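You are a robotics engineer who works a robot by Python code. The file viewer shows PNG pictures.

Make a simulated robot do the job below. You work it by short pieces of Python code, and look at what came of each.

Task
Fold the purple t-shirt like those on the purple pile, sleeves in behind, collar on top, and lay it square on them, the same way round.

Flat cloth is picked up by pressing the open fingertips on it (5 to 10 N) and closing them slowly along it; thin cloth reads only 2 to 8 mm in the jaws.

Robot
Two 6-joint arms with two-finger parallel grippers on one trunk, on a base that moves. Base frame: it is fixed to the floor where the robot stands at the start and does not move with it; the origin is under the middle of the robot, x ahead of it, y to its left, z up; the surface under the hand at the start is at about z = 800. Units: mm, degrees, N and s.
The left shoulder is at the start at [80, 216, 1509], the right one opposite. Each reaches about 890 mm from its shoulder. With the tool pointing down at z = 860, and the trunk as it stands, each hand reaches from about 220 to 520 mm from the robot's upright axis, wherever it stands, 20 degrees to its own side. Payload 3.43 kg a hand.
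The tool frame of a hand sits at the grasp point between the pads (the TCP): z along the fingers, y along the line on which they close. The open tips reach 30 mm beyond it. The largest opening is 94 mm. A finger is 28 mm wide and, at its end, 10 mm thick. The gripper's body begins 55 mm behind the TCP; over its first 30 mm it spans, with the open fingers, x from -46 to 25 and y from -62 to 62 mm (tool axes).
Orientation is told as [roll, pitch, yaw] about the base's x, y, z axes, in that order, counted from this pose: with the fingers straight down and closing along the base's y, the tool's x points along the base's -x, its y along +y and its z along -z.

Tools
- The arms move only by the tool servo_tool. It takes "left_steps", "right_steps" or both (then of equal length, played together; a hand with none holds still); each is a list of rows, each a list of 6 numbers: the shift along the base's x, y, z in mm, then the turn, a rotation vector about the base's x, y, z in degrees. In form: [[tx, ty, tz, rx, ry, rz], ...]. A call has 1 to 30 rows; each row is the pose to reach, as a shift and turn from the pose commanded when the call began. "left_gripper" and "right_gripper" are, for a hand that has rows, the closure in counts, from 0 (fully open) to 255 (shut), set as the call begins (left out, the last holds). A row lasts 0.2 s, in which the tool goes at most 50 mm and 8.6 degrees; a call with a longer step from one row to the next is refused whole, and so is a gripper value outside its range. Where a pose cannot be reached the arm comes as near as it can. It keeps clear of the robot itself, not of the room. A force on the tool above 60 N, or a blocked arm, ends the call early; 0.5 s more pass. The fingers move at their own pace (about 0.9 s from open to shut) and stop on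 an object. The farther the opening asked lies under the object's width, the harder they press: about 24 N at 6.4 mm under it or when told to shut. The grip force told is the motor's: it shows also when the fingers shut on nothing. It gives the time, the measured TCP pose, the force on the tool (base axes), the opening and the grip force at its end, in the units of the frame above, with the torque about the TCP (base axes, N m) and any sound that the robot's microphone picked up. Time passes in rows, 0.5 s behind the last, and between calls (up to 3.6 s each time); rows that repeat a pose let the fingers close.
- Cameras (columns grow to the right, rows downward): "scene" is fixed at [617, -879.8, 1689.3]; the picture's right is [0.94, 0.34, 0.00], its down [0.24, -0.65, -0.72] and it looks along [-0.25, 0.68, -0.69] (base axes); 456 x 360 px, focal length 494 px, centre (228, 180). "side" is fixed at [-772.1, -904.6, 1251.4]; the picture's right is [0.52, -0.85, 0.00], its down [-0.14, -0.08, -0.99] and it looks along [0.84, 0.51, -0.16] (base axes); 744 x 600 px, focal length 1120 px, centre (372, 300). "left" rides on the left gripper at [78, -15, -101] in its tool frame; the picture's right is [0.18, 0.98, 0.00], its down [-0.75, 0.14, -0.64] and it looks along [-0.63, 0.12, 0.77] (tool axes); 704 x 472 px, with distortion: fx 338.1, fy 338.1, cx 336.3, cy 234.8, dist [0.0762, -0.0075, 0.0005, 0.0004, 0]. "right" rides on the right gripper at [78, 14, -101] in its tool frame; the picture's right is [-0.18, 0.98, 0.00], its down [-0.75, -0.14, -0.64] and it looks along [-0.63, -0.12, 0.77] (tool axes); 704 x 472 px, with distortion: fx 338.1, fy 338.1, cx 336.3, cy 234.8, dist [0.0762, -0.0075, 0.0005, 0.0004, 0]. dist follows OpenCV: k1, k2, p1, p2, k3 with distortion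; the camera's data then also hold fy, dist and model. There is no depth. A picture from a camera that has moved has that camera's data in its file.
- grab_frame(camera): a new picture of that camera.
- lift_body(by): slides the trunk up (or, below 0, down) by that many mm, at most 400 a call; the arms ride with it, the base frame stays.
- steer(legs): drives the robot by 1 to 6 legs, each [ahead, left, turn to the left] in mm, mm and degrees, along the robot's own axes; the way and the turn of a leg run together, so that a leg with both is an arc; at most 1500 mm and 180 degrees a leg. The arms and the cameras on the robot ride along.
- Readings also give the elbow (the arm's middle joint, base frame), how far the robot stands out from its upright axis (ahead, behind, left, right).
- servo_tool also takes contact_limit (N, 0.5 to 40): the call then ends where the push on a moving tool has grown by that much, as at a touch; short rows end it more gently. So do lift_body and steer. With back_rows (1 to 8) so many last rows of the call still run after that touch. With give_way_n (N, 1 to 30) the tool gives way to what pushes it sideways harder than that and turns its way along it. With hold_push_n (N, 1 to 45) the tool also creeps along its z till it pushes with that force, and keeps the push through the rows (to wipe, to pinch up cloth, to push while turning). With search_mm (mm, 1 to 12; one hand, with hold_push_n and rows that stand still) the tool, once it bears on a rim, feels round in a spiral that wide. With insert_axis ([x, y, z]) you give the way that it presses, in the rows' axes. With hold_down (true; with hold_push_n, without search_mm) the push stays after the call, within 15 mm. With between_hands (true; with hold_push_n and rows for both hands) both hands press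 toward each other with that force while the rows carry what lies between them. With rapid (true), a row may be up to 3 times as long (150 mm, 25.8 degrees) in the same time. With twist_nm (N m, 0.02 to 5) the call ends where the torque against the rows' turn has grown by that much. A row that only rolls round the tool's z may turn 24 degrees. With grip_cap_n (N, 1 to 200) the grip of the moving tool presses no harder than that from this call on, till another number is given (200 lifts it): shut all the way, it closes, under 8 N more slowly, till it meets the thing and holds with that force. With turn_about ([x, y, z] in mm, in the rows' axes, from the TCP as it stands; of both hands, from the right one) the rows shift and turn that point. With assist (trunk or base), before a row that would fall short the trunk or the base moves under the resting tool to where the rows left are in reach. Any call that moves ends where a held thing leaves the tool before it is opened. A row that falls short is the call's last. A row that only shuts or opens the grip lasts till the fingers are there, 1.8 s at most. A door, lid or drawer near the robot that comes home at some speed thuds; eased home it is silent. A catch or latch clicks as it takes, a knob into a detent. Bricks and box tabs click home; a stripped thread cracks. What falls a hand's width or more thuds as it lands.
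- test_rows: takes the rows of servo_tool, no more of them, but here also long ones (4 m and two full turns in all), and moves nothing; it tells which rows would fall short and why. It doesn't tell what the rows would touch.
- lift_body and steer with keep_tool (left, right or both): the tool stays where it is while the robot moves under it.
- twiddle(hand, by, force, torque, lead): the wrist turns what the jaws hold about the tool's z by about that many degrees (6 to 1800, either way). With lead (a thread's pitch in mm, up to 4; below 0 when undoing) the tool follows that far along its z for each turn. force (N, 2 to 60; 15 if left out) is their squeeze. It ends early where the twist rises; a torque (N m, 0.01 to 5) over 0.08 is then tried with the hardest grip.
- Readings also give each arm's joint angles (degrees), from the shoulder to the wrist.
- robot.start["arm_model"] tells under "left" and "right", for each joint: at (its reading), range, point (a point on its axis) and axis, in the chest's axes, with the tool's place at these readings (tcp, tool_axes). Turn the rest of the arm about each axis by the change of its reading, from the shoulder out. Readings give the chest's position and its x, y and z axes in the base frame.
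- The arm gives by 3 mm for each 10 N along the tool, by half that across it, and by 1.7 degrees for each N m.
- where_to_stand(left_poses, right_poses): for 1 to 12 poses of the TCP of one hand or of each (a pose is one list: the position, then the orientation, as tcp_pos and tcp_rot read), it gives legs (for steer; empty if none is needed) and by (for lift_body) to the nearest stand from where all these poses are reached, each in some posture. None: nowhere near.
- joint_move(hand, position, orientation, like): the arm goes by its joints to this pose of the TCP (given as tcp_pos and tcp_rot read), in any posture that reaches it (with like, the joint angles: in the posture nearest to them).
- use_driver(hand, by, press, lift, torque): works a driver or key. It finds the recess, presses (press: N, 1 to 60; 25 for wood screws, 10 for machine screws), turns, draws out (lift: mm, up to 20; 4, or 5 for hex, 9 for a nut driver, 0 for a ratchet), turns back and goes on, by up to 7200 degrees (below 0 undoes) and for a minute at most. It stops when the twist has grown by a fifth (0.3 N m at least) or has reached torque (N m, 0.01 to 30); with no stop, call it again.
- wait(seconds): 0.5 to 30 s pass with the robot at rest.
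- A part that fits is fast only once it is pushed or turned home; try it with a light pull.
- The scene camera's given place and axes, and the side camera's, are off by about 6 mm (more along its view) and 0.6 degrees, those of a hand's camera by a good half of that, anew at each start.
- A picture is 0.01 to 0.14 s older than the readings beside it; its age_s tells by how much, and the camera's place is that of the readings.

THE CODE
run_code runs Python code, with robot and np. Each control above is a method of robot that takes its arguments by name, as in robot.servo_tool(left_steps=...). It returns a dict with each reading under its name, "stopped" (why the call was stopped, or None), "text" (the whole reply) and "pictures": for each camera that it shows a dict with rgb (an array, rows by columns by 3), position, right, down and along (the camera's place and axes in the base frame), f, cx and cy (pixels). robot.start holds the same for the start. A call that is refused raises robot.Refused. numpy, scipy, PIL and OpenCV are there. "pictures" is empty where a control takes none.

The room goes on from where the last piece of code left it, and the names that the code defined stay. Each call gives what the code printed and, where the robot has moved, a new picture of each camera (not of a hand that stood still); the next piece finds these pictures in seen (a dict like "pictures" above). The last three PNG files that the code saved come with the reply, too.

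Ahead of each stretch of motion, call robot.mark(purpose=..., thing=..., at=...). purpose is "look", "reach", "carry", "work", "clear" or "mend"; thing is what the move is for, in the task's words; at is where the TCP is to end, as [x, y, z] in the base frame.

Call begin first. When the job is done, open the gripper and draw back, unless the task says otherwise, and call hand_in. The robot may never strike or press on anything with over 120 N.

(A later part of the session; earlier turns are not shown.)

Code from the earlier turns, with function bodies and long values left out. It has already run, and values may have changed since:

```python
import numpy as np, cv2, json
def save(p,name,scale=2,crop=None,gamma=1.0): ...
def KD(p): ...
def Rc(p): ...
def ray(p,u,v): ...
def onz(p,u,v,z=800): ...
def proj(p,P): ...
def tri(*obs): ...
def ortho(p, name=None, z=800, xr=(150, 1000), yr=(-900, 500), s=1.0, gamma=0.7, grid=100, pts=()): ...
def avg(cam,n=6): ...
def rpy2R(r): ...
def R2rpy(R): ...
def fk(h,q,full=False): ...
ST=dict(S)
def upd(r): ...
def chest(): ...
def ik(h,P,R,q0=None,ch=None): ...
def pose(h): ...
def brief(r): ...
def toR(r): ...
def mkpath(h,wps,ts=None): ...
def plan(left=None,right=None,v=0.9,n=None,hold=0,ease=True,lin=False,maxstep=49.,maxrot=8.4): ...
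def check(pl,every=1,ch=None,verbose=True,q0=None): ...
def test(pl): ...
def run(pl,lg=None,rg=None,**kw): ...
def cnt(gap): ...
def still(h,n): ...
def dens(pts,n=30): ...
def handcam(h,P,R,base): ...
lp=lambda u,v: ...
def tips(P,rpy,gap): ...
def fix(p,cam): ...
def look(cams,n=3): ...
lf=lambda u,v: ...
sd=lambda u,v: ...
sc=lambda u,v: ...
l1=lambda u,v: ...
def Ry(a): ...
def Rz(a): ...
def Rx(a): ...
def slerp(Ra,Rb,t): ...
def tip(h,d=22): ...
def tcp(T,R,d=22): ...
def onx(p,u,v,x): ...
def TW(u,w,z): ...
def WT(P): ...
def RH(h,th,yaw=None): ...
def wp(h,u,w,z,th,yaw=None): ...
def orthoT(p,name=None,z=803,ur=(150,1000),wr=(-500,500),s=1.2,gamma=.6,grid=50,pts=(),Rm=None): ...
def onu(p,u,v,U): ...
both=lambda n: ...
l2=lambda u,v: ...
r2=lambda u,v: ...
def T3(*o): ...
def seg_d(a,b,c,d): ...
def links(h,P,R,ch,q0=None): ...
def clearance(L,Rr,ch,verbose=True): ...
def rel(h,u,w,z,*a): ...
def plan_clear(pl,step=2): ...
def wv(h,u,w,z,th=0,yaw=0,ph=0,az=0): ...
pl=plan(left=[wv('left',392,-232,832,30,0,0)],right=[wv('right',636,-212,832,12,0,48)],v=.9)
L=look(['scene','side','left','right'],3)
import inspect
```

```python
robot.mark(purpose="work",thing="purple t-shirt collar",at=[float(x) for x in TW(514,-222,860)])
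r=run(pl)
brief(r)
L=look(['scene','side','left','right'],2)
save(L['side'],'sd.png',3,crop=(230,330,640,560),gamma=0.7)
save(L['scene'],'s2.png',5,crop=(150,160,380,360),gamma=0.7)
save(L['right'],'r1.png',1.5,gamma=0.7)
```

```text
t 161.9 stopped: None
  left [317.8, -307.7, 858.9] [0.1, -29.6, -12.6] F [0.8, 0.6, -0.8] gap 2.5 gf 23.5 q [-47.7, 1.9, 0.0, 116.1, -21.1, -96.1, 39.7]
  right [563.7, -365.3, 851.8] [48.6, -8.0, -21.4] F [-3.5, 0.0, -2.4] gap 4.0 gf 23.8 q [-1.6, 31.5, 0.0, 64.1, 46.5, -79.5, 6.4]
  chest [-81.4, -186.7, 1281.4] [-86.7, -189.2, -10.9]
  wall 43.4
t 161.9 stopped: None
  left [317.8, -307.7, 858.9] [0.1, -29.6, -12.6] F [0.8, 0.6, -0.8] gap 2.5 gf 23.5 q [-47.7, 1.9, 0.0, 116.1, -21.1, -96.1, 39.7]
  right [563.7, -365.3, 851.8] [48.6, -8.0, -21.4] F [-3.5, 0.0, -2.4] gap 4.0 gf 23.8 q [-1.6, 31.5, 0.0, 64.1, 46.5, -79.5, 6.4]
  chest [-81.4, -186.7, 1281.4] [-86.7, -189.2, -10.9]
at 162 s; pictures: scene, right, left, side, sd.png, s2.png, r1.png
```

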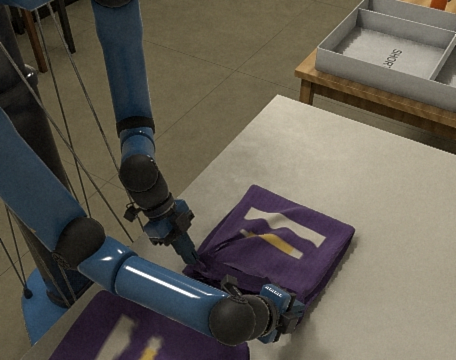

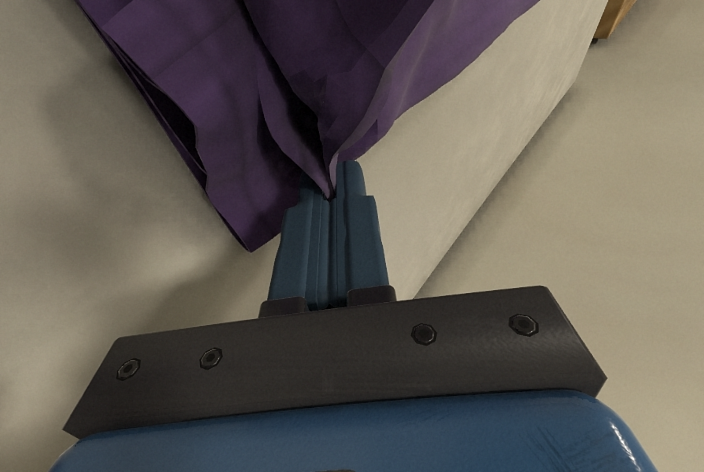

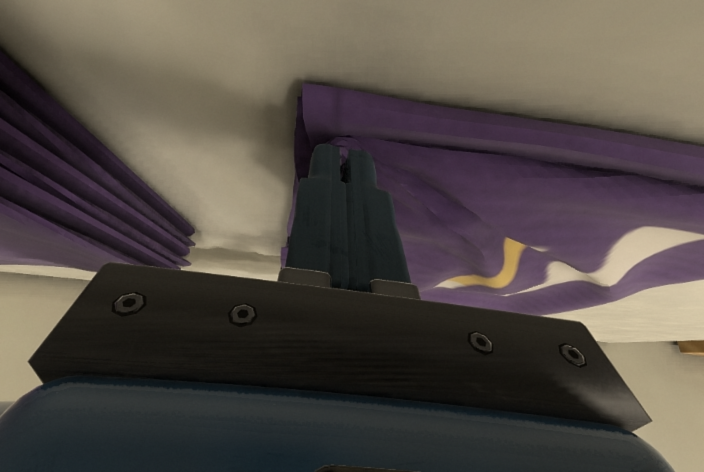

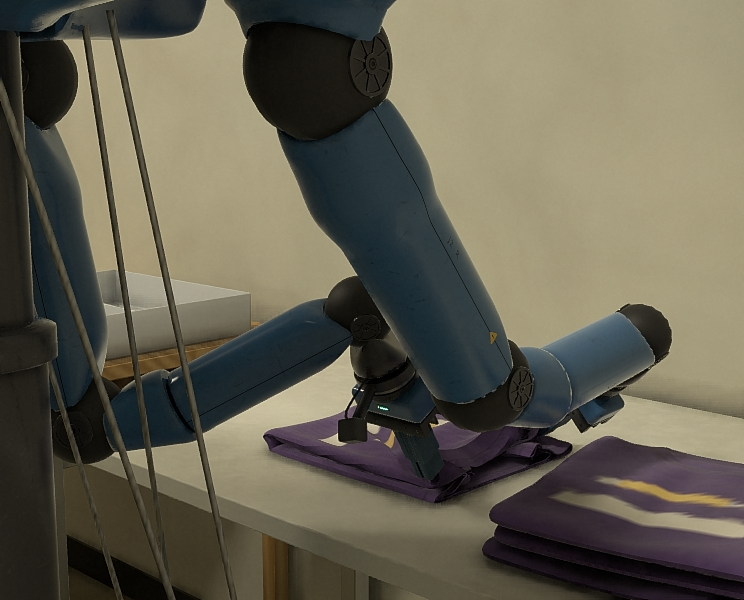

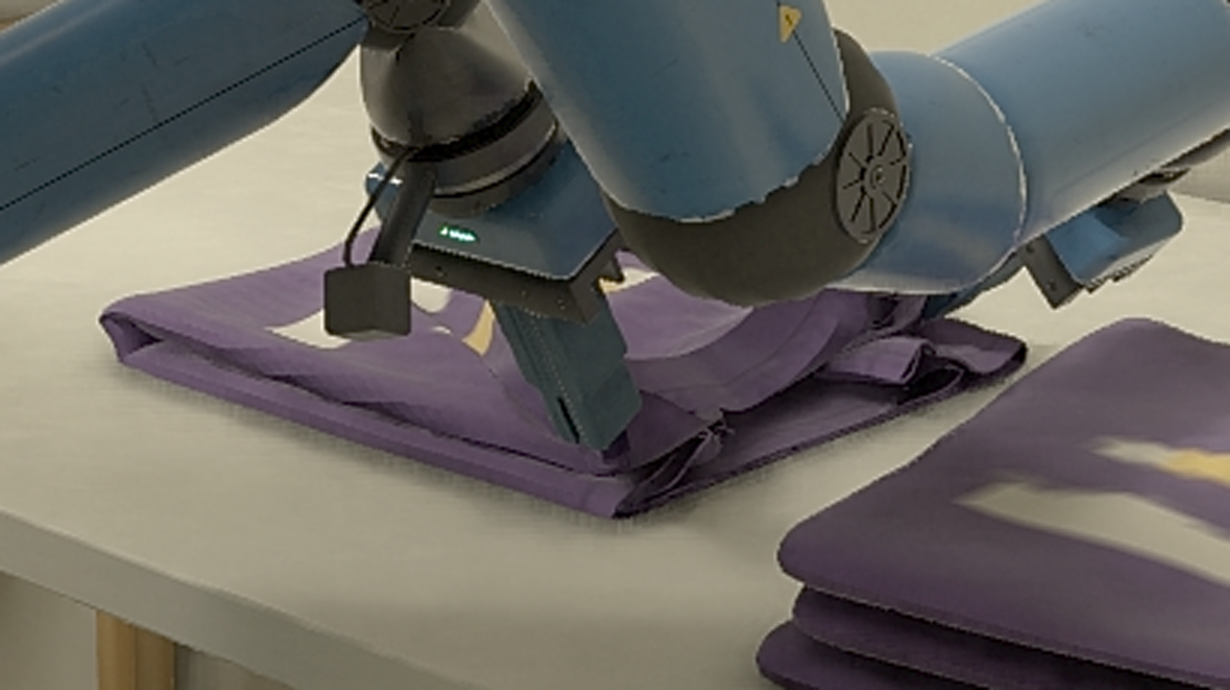

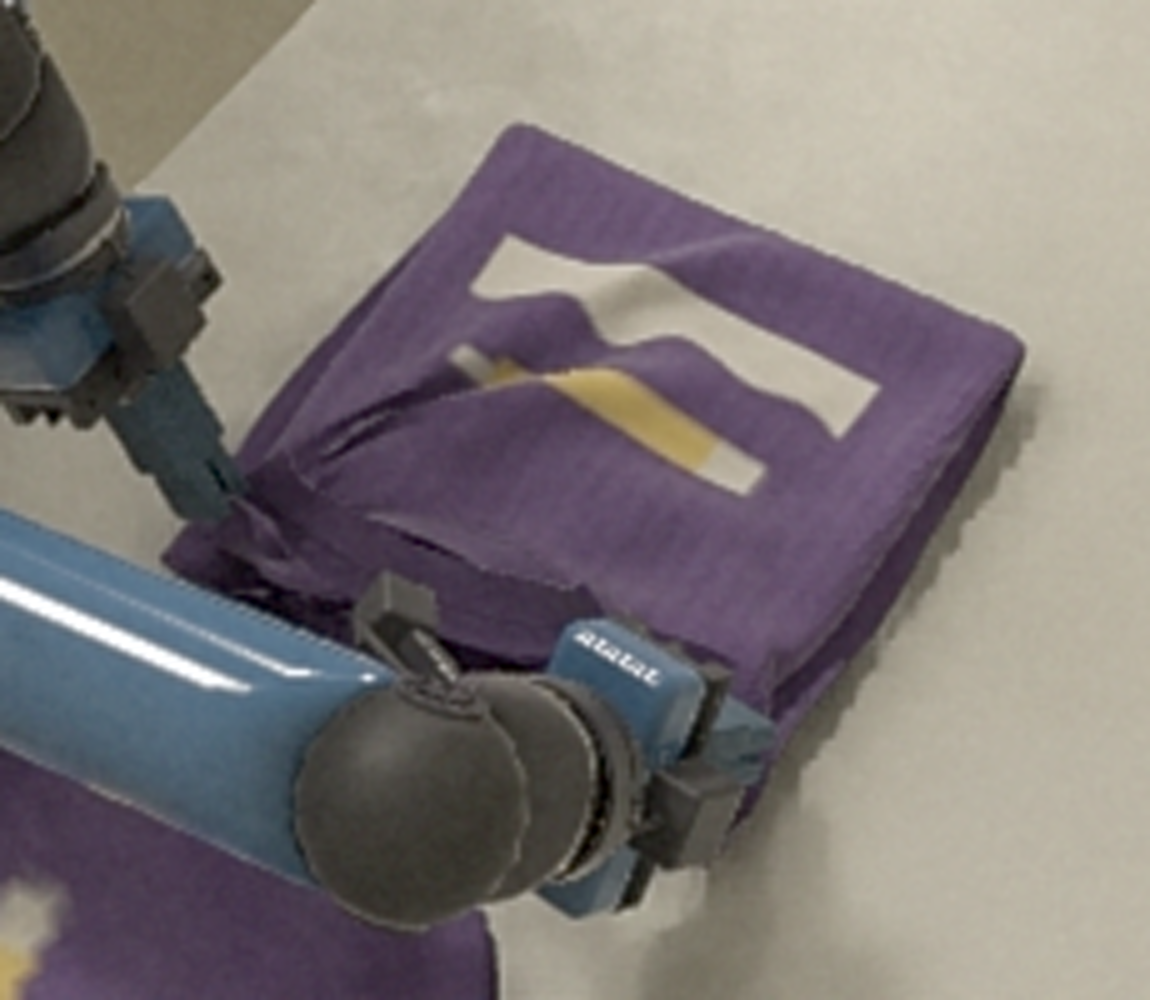

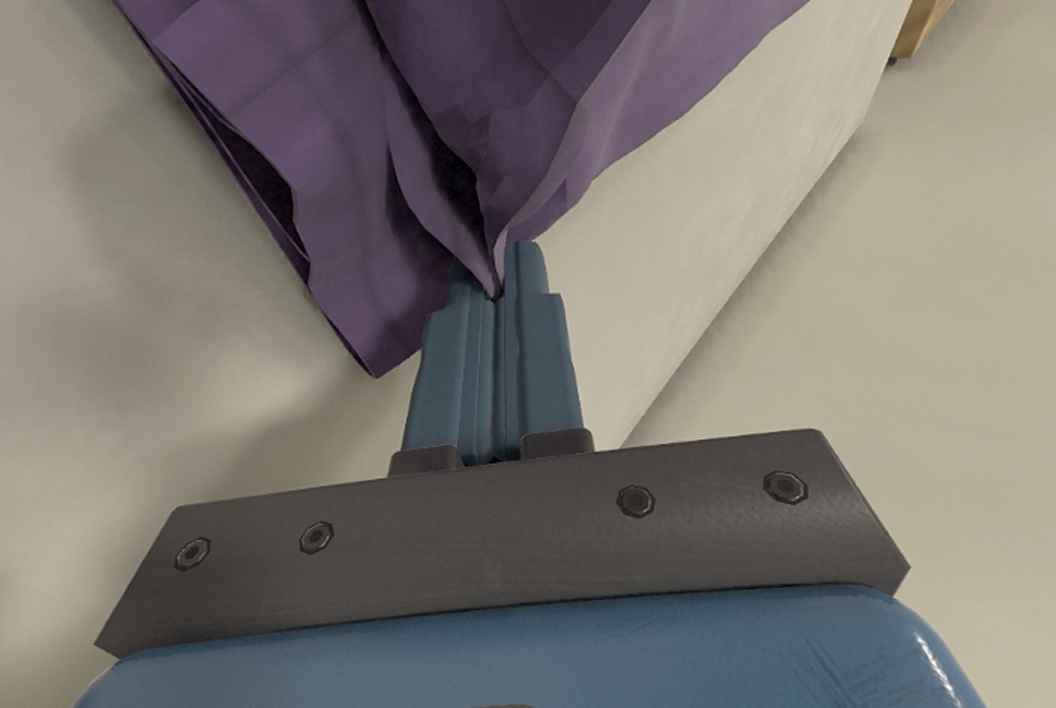

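```python
pl=plan(left=[wv('left',392,-232,832,30,0,0),wv('left',394,-262,826,28,0,0),wv('left',390,-285,850,26,0,0),wv('left',370,-285,930,26,0,0)],
        right=[wv('right',636,-212,832,12,0,48),wv('right',634,-236,836,14,0,34),wv('right',634,-262,862,16,0,24),wv('right',634,-280,940,20,0,16)],v=.6)
print({k:np.array(v).shape for k,v in pl.items()})
check(pl); plan_clear(pl,1)
print(np.round(np.array(pl['left_steps']),1)); print(np.round(np.array(pl['right_steps']),1))
```

```text
{'left_steps': (9, 6), 'right_steps': (9, 6)}
left rows 9 max err 5.2 at 8 qend [ -54.2   14.5    0.   120.1  -23.  -115.    39. ] max dq 5.0
right rows 9 max err 0.0 at 0 qend [  -6.5   33.5    0.    91.6   12.3 -102.3   16. ] max dq 6.0
clearances [56, 47, 33, 21, 4, -3, -7, -9, -9]
[[  0.   -2.   -1.9  -0.1  -0.2   0. ]
 [ -0.6  -9.8  -4.4  -0.    0.4   0. ]
 [ -2.3 -22.7  -6.2   0.2   1.1   0. ]
 [ -4.7 -35.7  -4.8   0.4   2.    0. ]
 [ -9.1 -49.7   9.5   0.6   3.    0. ]
 [-14.7 -52.1  29.4   0.7   3.5   0. ]
 [-21.9 -51.2  58.5   0.7   3.5   0. ]
 [-28.3 -49.1  86.    0.7   3.5   0. ]
 [-31.1 -47.8  98.1   0.7   3.5   0. ]]
[[  0.4   0.5  -0.1  -1.2   0.1  -0.2]
 [ -1.   -2.9   1.3  -5.3   0.6  -0.6]
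 [ -4.4 -11.2   5.2 -10.7   1.2  -1.1]
 [ -7.6 -20.7  11.7 -16.1   1.6  -1.6]
 [-10.8 -33.   27.4 -21.6   1.9  -2.2]
 [-13.3 -41.1  48.5 -25.9   1.6  -2.8]
 [-15.4 -47.1  77.4 -29.2   0.9  -3.6]
 [-16.6 -50.  103.8 -31.7   0.4  -4.1]
 [-17.  -50.6 115.3 -32.6   0.2  -4.4]]
at 162 s; pictures: none, as the robot has not moved
```

```python
def bodylow(pl,h):
    P0_,R0_=pose(h)
    from scipy.spatial.transform import Rotation as Rot
    out=[]
    for row in pl[h+'_steps']:
        P=P0_+np.array(row[:3]); R=Rot.from_rotvec(np.radians(row[3:])).as_matrix()@R0_
        pts=[P+R@np.array([x,y,z]) for x in(-46,25) for y in (-62,62) for z in (-55,-85)]
        p=min(pts,key=lambda p:p[2]); out.append(np.round(p).tolist())
    return out
pl=plan(left=[wv('left',392,-232,832,30,0,0),wv('left',394,-262,826,29,0,-6),wv('left',390,-284,846,29,0,-12),wv('left',380,-280,915,32,0,-14)],
        right=[wv('right',636,-212,832,12,0,48),wv('right',636,-232,846,14,0,42),wv('right',636,-262,872,16,0,36),wv('right',636,-290,940,20,0,30)],v=.6)
print({k:np.array(v).shape for k,v in pl.items()})
check(pl); plan_clear(pl,1)
print(bodylow(pl,'right')); print(bodylow(pl,'left'))
print(test(pl)['text'][:600])
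```

```text
{'left_steps': (7, 6), 'right_steps': (7, 6)}
left rows 7 max err 0.0 at 0 qend [-50.1   5.5   0.  126.2 -15.4 -99.9  45.6] max dq 4.0
right rows 7 max err 0.0 at 0 qend [  0.1  31.6   0.   90.9  27.8 -97.9  16.8] max dq 6.0
clearances [58, 50, 47, 48, 48, 48, 48]
[[511.0, -434.0, 841.0], [506.0, -448.0, 860.0], [501.0, -466.0, 881.0], [496.0, -480.0, 906.0], [492.0, -489.0, 930.0], [489.0, -495.0, 958.0], [487.0, -497.0, 971.0]]
[[283.0, -241.0, 889.0], [281.0, -260.0, 882.0], [277.0, -273.0, 887.0], [272.0, -276.0, 900.0], [267.0, -275.0, 920.0], [263.0, -272.0, 944.0], [262.0, -269.0, 957.0]]
every row is in reach
every row is in reach
at 162 s; pictures: scene, side
```

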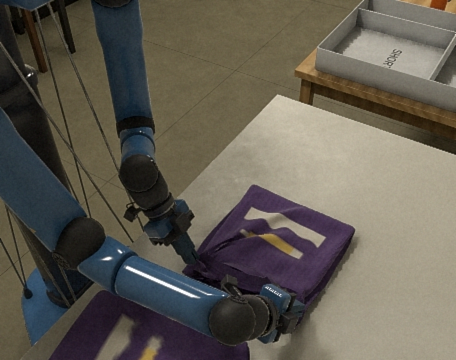

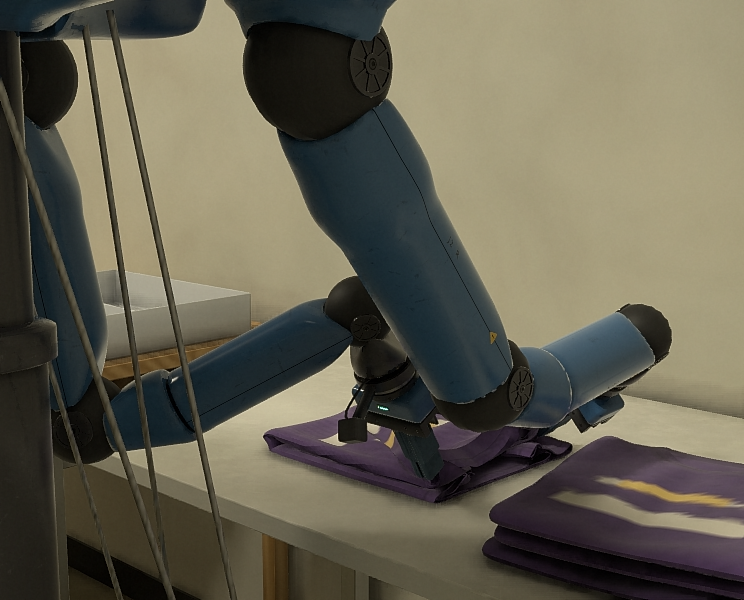

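```python
pl=plan(left=[wv('left',392,-232,832,30,0,0),wv('left',394,-262,826,29,0,-6),wv('left',390,-284,846,29,0,-12),wv('left',380,-280,915,32,0,-14)],
        right=[wv('right',636,-212,832,12,0,48),wv('right',638,-230,848,13,0,40),wv('right',640,-260,874,15,0,34),wv('right',640,-288,940,20,0,30)],v=.5)
check(pl); plan_clear(pl,1); print(bodylow(pl,'right'))
pl={k:[[0]*6]*2+[list(map(float,x)) for x in v] for k,v in pl.items()}
robot.mark(purpose="clear",thing="purple t-shirt",at=[float(x) for x in TW(510,-285,950)])
r=run(pl,lg=cnt(36),rg=cnt(30))
L=look(['scene','side','left','right'],2)
save(L['side'],'sd.png',3,crop=(230,330,640,560),gamma=0.7)
save(L['scene'],'s2.png',5,crop=(150,160,380,360),gamma=0.7)
save(L['right'],'r1.png',1.5,gamma=0.7)
```

```text
left rows 8 max err 0.0 at 0 qend [-50.1   5.5   0.  126.2 -15.4 -99.9  45.6] max dq 4.0
right rows 8 max err 0.0 at 0 qend [ -0.1  32.2   0.   89.8  27.6 -97.4  16.8] max dq 5.0
clearances [58, 53, 45, 42, 43, 44, 45, 46]
[[512.0, -433.0, 840.0], [511.0, -439.0, 851.0], [509.0, -450.0, 870.0], [505.0, -469.0, 894.0], [500.0, -481.0, 917.0], [496.0, -490.0, 942.0], [493.0, -495.0, 962.0], [492.0, -496.0, 971.0]]
t 165.0 stopped: None
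  left [295.8, -346.4, 939.2] [-16.3, -31.2, -3.8] F [1.3, 0.4, -2.8] gap 36.5 gf 0.0 q [-50.4, 5.5, 0.0, 126.2, -15.8, -99.8, 45.7]
  right [549.3, -431.2, 964.6] [31.2, -17.0, -22.8] F [-3.3, -1.4, -1.8] gap 30.0 gf 0.1 q [-0.2, 32.3, 0.0, 89.8, 27.4, -97.8, 16.9]
  chest [-81.3, -186.7, 1281.4] [-86.7, -189.2, -10.9]
  wall 57.8
at 165 s; pictures: scene, right, left, side, sd.png, s2.png, r1.png
```

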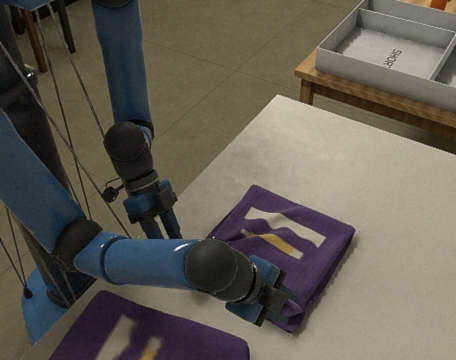

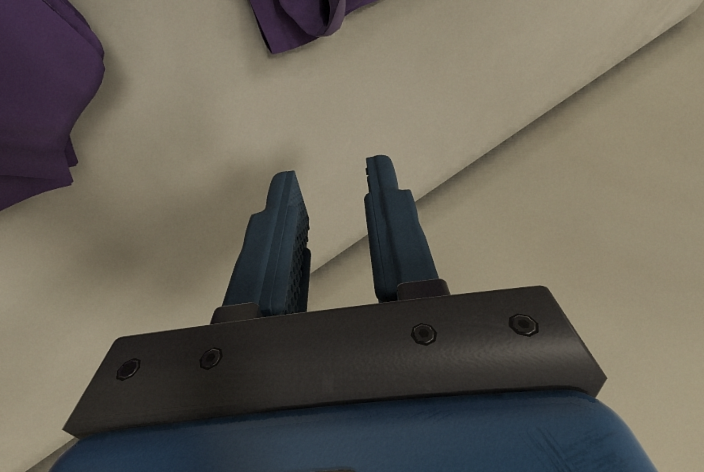

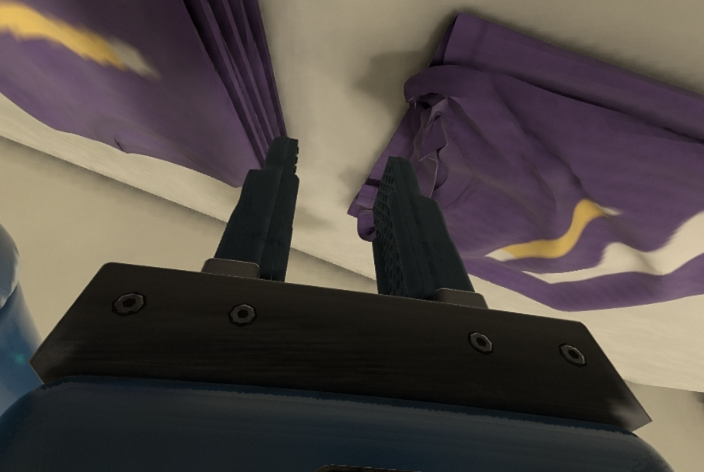

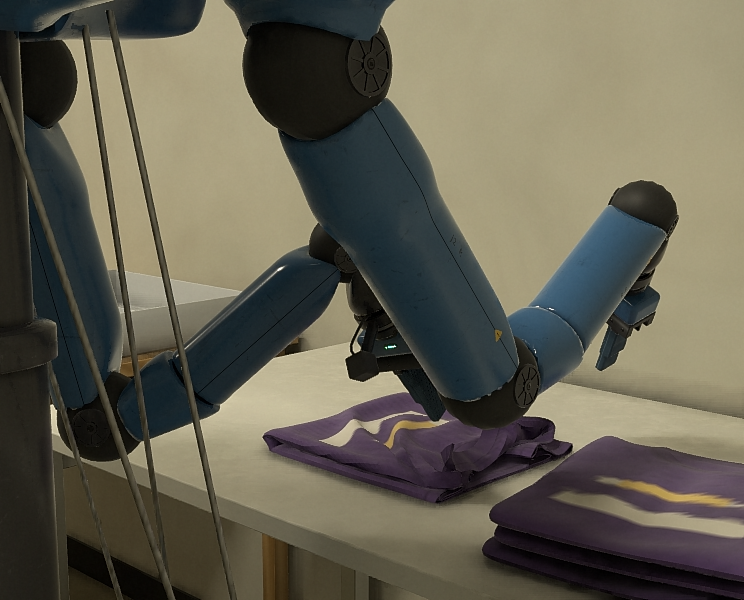

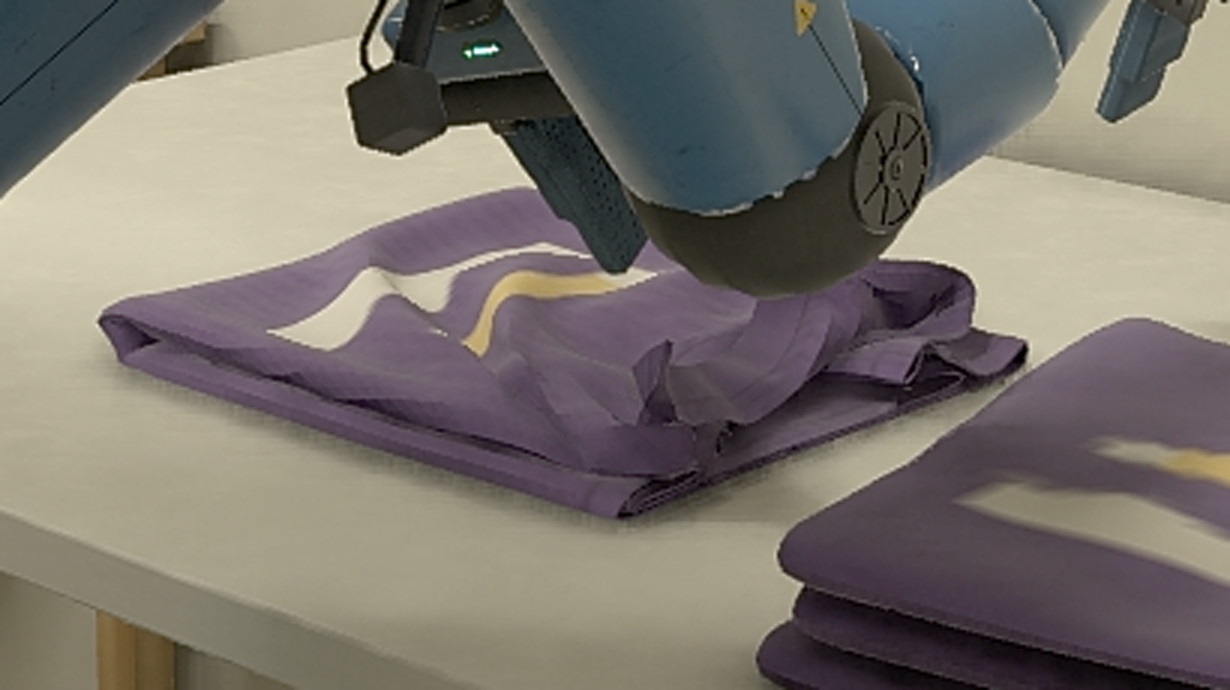

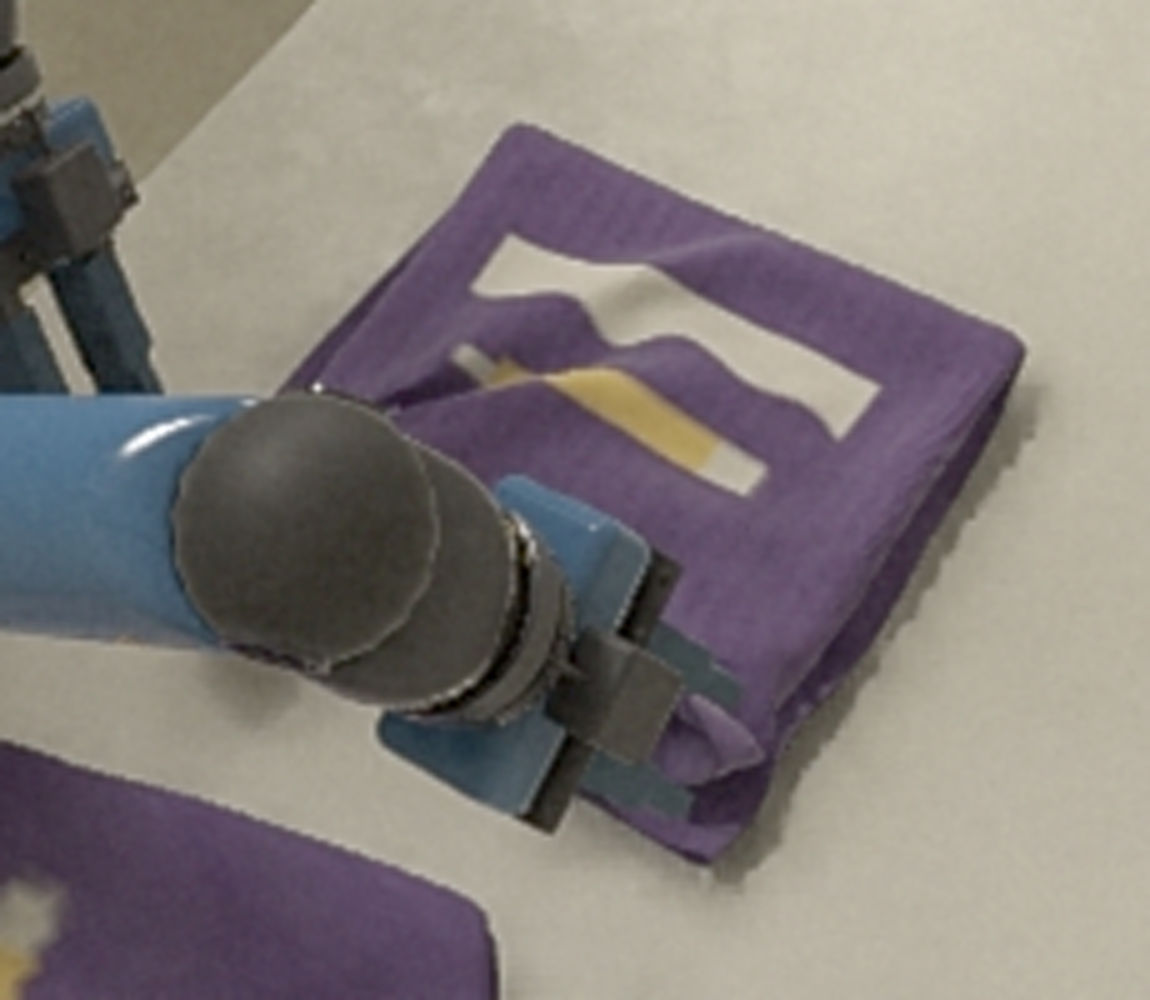

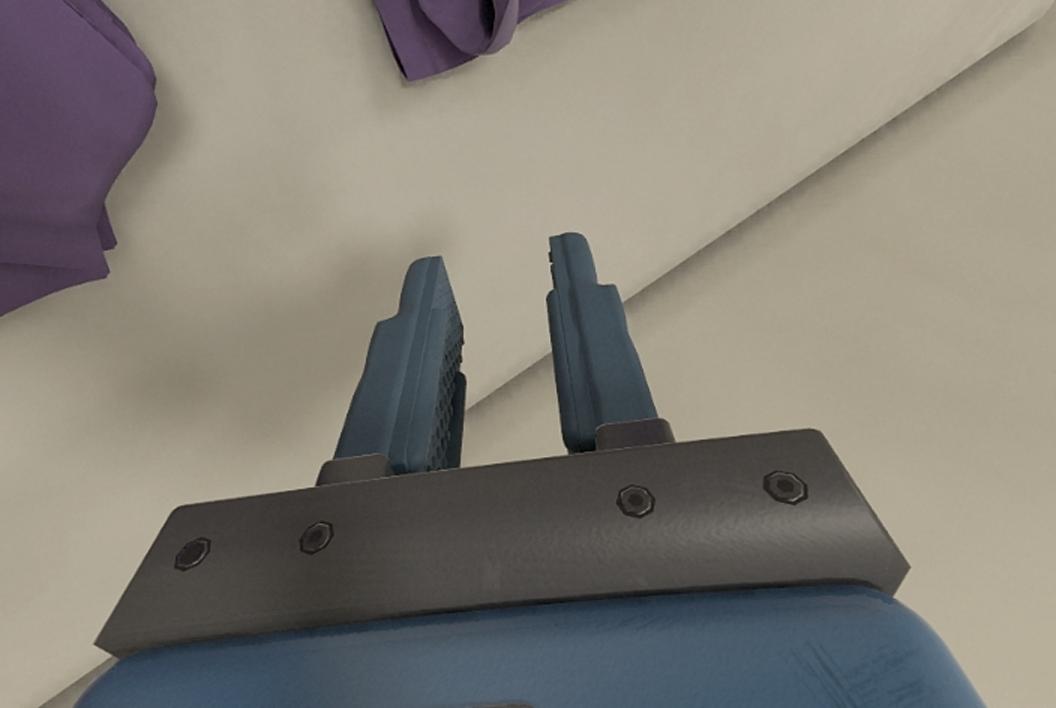

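```python
L=look(['scene','side','left','right'],5)
save(L['left'],'l2.png',4,crop=(330,0,704,320),gamma=0.55)
save(L['side'],'sd.png',7,crop=(410,390,590,510),gamma=0.55)
save(L['right'],'r1.png',4,crop=(200,0,420,80),gamma=0.55)
```

```text
at 165 s; pictures: l2.png, sd.png, r1.png
```

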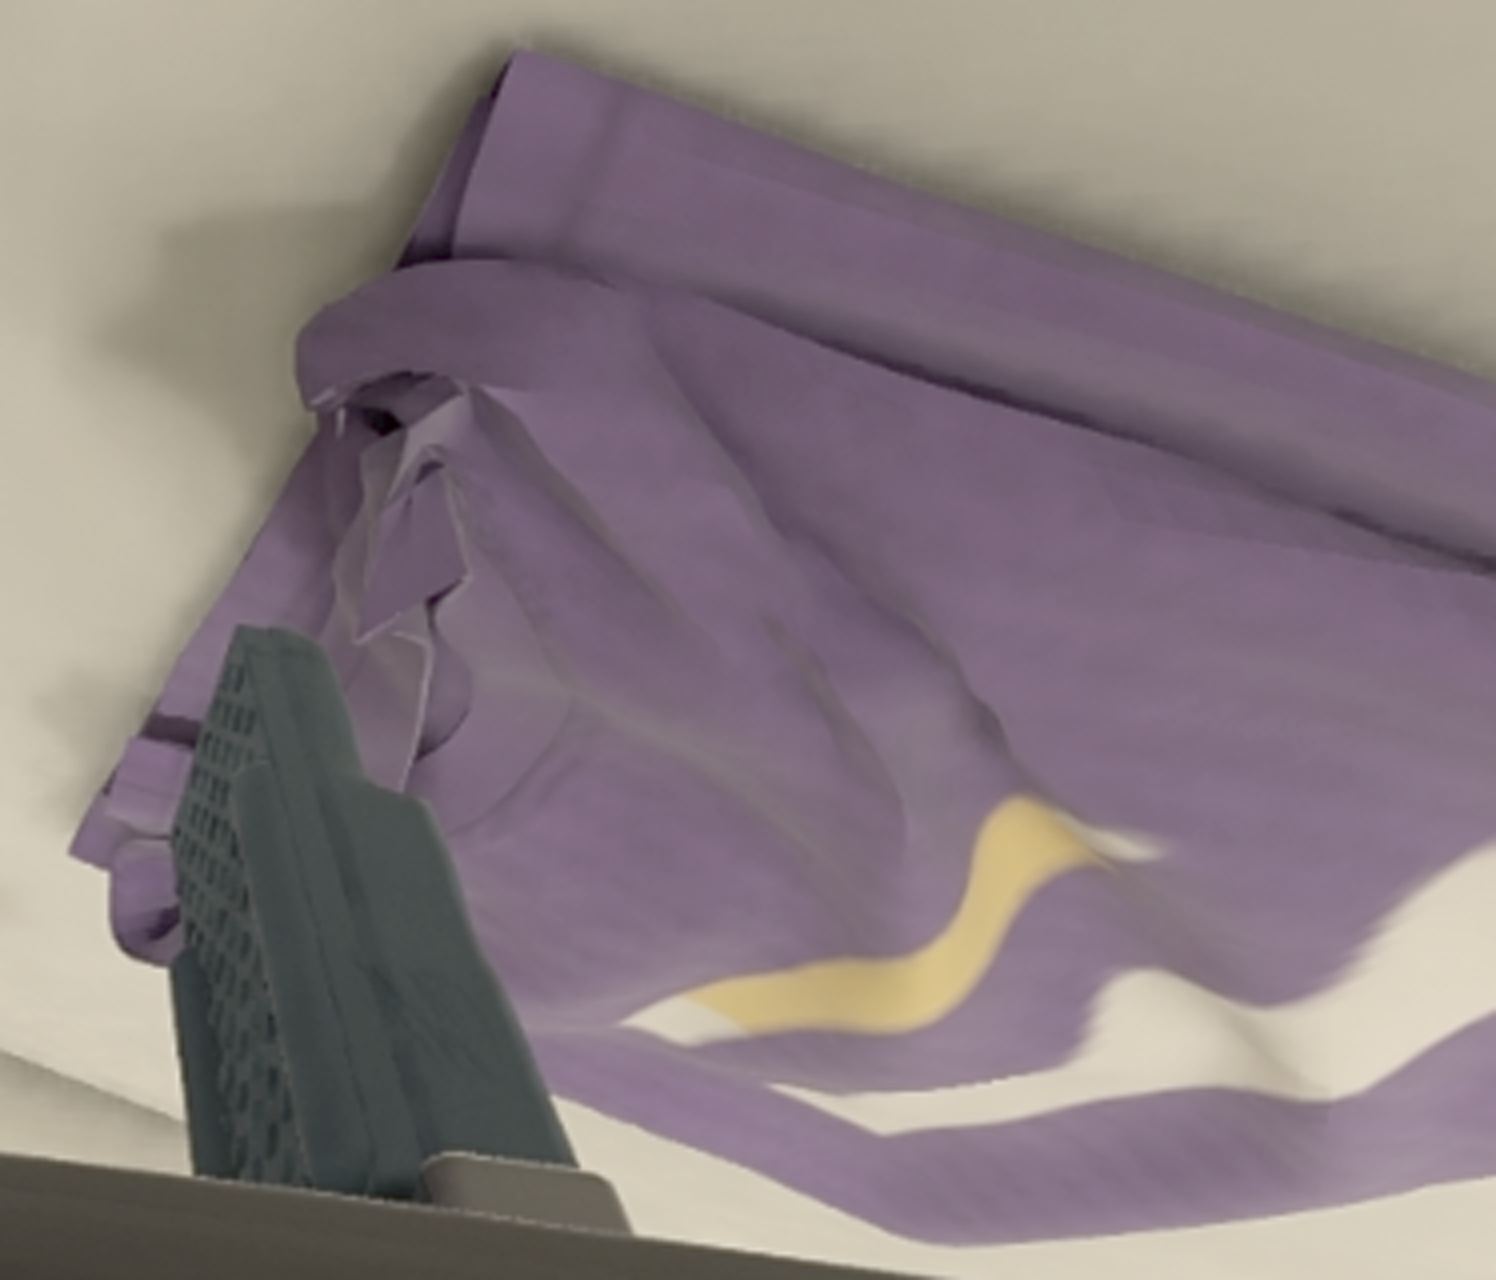

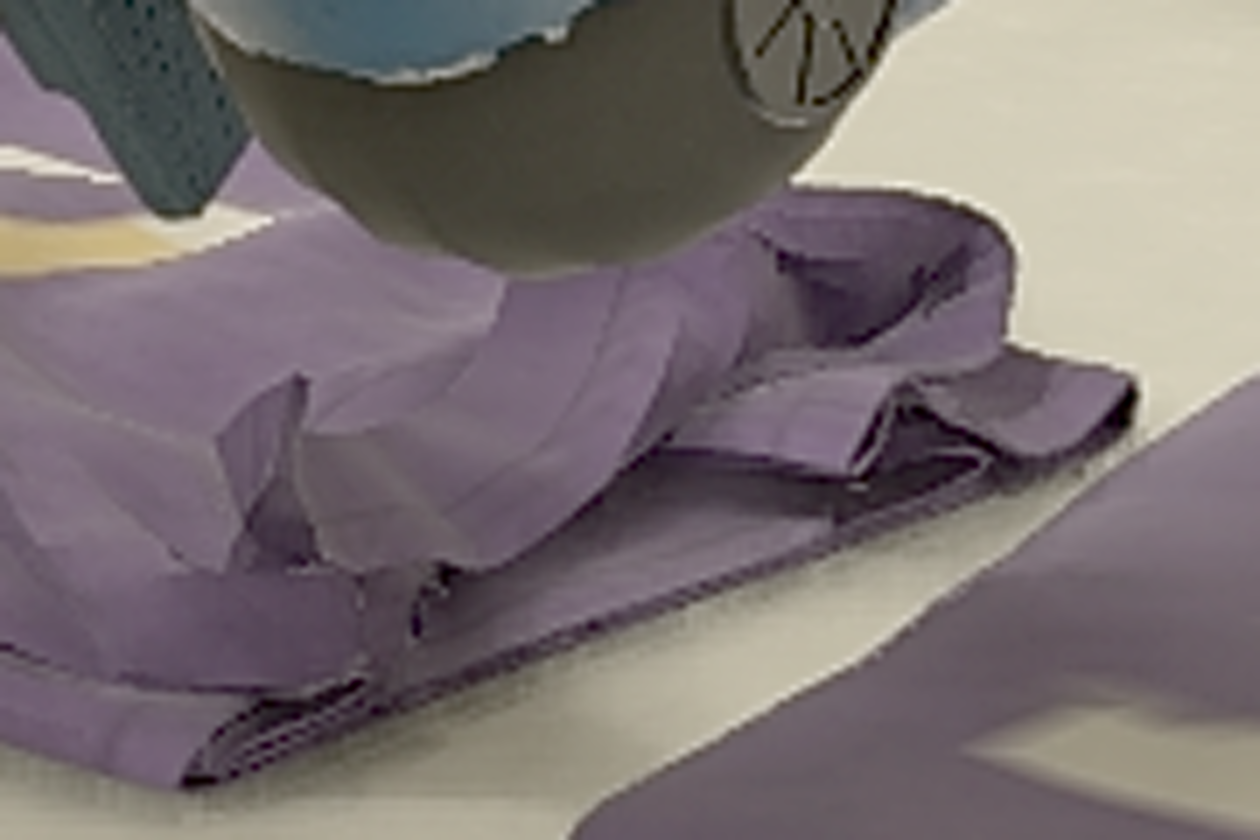

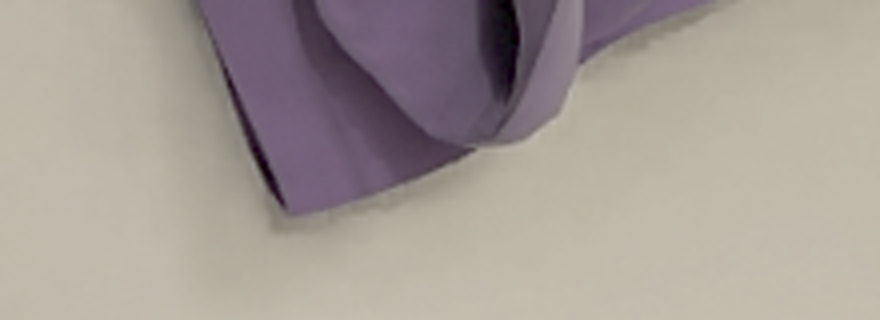

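```python
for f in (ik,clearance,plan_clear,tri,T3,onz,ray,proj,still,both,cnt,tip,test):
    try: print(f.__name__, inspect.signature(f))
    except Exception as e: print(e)
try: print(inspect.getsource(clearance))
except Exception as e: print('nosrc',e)
a=wv('left',635,-205,803,0,-90,0); print(a)
print(ik('left',a[0],a[1],np.array(ST['left_joint angles']),chest()))
am=robot.start['arm_model']
for h in ('left','right'):
    print(h,[ (j['range']) for j in (am[h]['joints'] if 'joints' in am[h] else [])] or am[h])
print(ST['stands out'],ST['trunk travel left (down, up)'])
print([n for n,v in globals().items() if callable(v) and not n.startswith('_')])
```

```text
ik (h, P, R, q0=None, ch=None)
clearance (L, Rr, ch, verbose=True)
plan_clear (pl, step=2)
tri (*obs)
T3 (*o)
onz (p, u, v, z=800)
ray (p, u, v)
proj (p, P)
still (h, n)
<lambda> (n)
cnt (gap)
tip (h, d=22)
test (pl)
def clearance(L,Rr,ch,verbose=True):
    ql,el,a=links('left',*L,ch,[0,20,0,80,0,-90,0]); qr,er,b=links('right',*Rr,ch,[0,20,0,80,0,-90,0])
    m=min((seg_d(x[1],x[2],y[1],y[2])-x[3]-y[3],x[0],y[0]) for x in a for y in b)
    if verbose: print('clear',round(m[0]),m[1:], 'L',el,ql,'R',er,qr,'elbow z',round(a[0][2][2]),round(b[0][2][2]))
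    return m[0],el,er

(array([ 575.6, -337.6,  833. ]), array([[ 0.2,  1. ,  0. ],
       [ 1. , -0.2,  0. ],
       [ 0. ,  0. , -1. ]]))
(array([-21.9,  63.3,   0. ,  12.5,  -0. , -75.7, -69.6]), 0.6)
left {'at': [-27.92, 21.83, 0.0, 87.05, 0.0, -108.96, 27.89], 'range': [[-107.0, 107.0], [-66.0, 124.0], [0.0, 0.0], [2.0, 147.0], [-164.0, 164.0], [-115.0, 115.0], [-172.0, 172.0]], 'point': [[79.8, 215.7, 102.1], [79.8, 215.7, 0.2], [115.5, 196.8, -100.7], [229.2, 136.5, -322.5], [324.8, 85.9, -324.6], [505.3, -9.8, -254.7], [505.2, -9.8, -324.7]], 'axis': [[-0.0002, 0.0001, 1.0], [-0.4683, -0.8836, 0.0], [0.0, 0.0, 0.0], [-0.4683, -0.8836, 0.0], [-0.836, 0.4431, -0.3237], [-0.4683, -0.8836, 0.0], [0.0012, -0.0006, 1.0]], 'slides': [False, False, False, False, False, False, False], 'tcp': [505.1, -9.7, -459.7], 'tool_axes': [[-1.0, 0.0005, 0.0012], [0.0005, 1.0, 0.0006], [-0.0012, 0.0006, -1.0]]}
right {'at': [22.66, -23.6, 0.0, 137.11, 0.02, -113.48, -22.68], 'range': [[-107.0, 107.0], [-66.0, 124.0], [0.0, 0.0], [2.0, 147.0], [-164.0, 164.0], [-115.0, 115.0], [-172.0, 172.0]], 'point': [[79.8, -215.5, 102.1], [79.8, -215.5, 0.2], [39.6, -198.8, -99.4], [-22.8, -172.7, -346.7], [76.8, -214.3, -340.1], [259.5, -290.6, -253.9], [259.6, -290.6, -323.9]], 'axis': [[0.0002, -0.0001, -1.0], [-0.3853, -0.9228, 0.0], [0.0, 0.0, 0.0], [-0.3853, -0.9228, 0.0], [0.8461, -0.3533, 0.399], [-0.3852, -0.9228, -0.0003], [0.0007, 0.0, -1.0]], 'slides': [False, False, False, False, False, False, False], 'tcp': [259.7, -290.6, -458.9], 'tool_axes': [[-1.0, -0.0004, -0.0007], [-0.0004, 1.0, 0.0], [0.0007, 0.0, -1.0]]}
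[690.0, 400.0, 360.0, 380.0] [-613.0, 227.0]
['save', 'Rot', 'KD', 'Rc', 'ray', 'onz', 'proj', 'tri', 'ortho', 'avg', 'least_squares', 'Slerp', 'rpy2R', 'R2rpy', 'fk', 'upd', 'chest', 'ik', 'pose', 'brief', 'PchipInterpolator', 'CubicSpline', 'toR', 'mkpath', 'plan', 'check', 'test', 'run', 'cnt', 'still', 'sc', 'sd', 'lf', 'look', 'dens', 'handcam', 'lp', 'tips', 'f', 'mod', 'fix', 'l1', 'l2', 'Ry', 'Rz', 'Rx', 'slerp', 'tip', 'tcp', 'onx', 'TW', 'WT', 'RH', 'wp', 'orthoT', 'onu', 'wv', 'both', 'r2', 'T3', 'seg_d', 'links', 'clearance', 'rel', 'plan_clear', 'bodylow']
at 165 s; pictures: none, as the robot has not moved
```

```python
def CH(u,w,hd,z): return (TW(u,w,z),Rz(hd))
print(CH(-39,-200,-10.9,1281.4), chest())
for (u,w,hd,z) in [(-39,-200,-10.9,1281),(-20,-130,-12.5,1281),(-20,-100,-12.5,1281),(-20,-100,-25,1281),(-20,-50,-25,1281),(-20,-150,-25,1281),(-20,-200,-30,1281),(-20,-200,-40,1281),(-20,-150,-35,1281),(-20,-150,-35,1240)]:
    print((u,w,hd,z),end=' ')
    clearance(wv('left',630,-205,803,-3,-90,0),wv('right',400,-215,803,4,-90,0),CH(u,w,hd,z))
```

```text
(array([ -81.4, -186.8, 1281.4]), array([[ 1. ,  0.2,  0. ],
       [-0.2,  1. , -0. ],
       [-0. ,  0. ,  1. ]])) (array([ -81.3, -186.7, 1281.4]), array([[ 1. ,  0.2,  0. ],
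       [-0.2,  1. ,  0. ],
       [-0. , -0. ,  1. ]]))
(-39, -200, -10.9, 1281) clear 32 ('fore', 'wrist') L 5.3 [-21.7  63.5   0.   12.5   1.  -77.7 -70.1] R 0.0 [ -28.9    8.5    0.   108.1   -2.2 -113.1  119.6] elbow z 1153 928
(-20, -130, -12.5, 1281) clear 49 ('fore', 'wrist') L 7.9 [-26.5  63.5   0.   12.5   1.4 -77.1 -63.8] R 0.0 [ -22.     2.3    0.   115.8   -1.6 -114.4  111.2] elbow z 1153 921
(-20, -100, -12.5, 1281) clear 54 ('fore', 'wrist') L 17.3 [-28.8  63.7   0.   12.5   1.5 -75.4 -61.5] R 0.0 [ -17.3    0.8    0.   117.5   -1.3 -114.5  106.7] elbow z 1154 919
(-20, -100, -25, 1281) clear 38 ('fore', 'wrist') L 0.0 [-16.5  48.7   0.   42.1   1.5 -93.5 -60.9] R 0.0 [ -29.4    8.3    0.   108.4   -1.2 -112.8  106.3] elbow z 1070 928
(-20, -50, -25, 1281) clear 69 ('fore', 'wrist') L 0.9 [-20.4  63.3   0.   12.5   1.7 -78.2 -57.4] R 0.0 [ -22.1    6.6    0.   110.6   -0.7 -113.2   99.3] elbow z 1151 925
(-20, -150, -25, 1281) clear 20 ('fore', 'wrist') L 0.0 [-12.3  42.6   0.   53.7   1.3 -99.1 -65.1] R 0.0 [ -36.1   10.8    0.   105.    -1.7 -112.2  112.9] elbow z 1039 932
(-20, -200, -30, 1281) clear -2 ('fore', 'wrist') L 0.0 [  -2.2   34.5    0.    68.3    1.  -105.6  -70.1] R 0.0 [ -46.2   16.9    0.    96.4   -2.  -109.9  117.9] elbow z 1003 945
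(-20, -200, -40, 1281) clear -23 ('fore', 'cam') L 0.0 [   9.6   28.     0.    79.3    1.  -110.1  -71.7] R 0.0 [ -53.7   22.3    0.    88.4   -1.8 -107.1  115.6] elbow z 979 960
(-20, -150, -35, 1281) clear 6 ('fore', 'cam') L 0.0 [  -1.3   34.4    0.    68.4    1.3 -105.6  -65.9] R 0.0 [ -44.3   16.5    0.    97.1   -1.6 -109.9  111.2] elbow z 1003 944
(-20, -150, -35, 1240) clear -21 ('fore', 'cam') L 0.0 [  -1.3   35.7    0.    73.7    1.3 -112.1  -65.7] R 5.7 [ -44.3   18.     0.   102.    -1.7 -115.   111. ] elbow z 967 907
at 165 s; pictures: none, as the robot has not moved
```

```python
def ev(ch,pairs):
    cl=[];em=0;m5=0;mel=99
    for a,b in pairs:
        ql,el,A=links('left',*a,ch,[0,20,0,80,0,-90,-60]); qr,er,B=links('right',*b,ch,[0,20,0,80,0,-90,90])
        cl.append(min(seg_d(x[1],x[2],y[1],y[2])-x[3]-y[3] for x in A for y in B)); em=max(em,el,er); m5=max(m5,abs(ql[5]),abs(qr[5])); mel=min(mel,ql[3])
    return [round(c) for c in cl],round(em,1),round(m5),round(mel)
pairs=[(wv('left',632,-200,802,-3,-90,0),wv('right',398,-210,802,4,-90,0)),
       (wv('left',632,-200,840,0,-90,0),wv('right',398,-210,840,10,-90,0)),
       (wv('left',605,-280,812,5,-90,-15),wv('right',398,-285,812,8,-90,0)),
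       (wv('left',605,-160,812,5,-90,-15),wv('right',398,-165,812,8,-90,0))]
for st in [(-15,-120,-18,1281),(-15,-120,-20,1300),(-15,-100,-22,1300),(-15,-100,-25,1300),(-15,-80,-25,1281),(-15,-80,-25,1300),(-15,-80,-25,1320),(-15,-50,-30,1300),(-15,-50,-30,1281),(-15,-20,-35,1300)]:
    print(st,ev(CH(*st),pairs))
```

```text
(-15, -120, -18, 1281) ([38, 39, 54, 8], 0.9, 115, 32)
(-15, -120, -20, 1300) ([40, 39, 59, 14], 0, 112, 32)
(-15, -100, -22, 1300) ([47, 46, 64, 18], 0, 111, 31)
(-15, -100, -25, 1300) ([41, 39, 59, 14], 0, 111, 40)
(-15, -80, -25, 1281) ([46, 39, 60, 14], 0, 114, 39)
(-15, -80, -25, 1300) ([51, 52, 67, 22], 0, 111, 33)
(-15, -80, -25, 1320) ([61, 54, 76, 30], 0, 107, 22)
(-15, -50, -30, 1300) ([58, 55, 72, 27], 0, 110, 36)
(-15, -50, -30, 1281) ([54, 43, 66, 20], 0, 114, 42)
(-15, -20, -35, 1300) ([64, 59, 77, 32], 0, 110, 39)
at 165 s; pictures: none, as the robot has not moved
```

```python
def leg_to(u,w,hd):
    c,Rc_=chest(); h0=np.degrees(np.arctan2(Rc_[1,0],Rc_[0,0]))
    bx,by,_=ST['robot x, y, heading']; offs=Rc_.T@(c-np.array([bx,by,c[2]]))
    tgt=TW(u,w,c[2])-Rz(hd)@offs
    d=Rc_.T@(tgt-np.array([bx,by,c[2]])); dt=hd-h0
    k=1 if abs(dt)<1e-3 else np.radians(dt/2)/np.sin(np.radians(dt/2))
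    d=Rz(-dt/2)@d*k
    return [round(float(d[0]),1),round(float(d[1]),1),round(float(dt),1)]
lg_=leg_to(-17,-80,-25); print(lg_)
robot.mark(purpose="reach",thing="purple t-shirt",at=[float(x) for x in TW(515,-200,880)])
r=upd(robot.steer(legs=[lg_])); brief(r)
print(WT(chest()[0]),WT(tip('left',30)),WT(tip('right',30)))
```

```text
[9.6, 122.9, -14.1]
t 166.9 stopped: None
  left [292.2, -321.3, 938.8] [-16.2, -31.1, -18.3] F [0.5, -0.9, 0.1] gap 36.5 gf 0.1 q [-50.4, 5.5, 0.0, 126.2, -15.8, -99.8, 45.7]
  right [517.1, -466.4, 963.6] [31.5, -17.2, -37.2] F [-3.4, 0.4, -0.4] gap 30.0 gf 0.2 q [-0.2, 32.2, 0.0, 89.8, 27.5, -97.4, 16.8]
  chest [-33.1, -72.4, 1281.4] [-33.4, -73.4, -25.4]
[ -16.6  -77.8 1281.4] [ 368.8 -260.3  914.1] [ 619.2 -332.3  939.2]
at 167 s; pictures: scene, right, left, side
```

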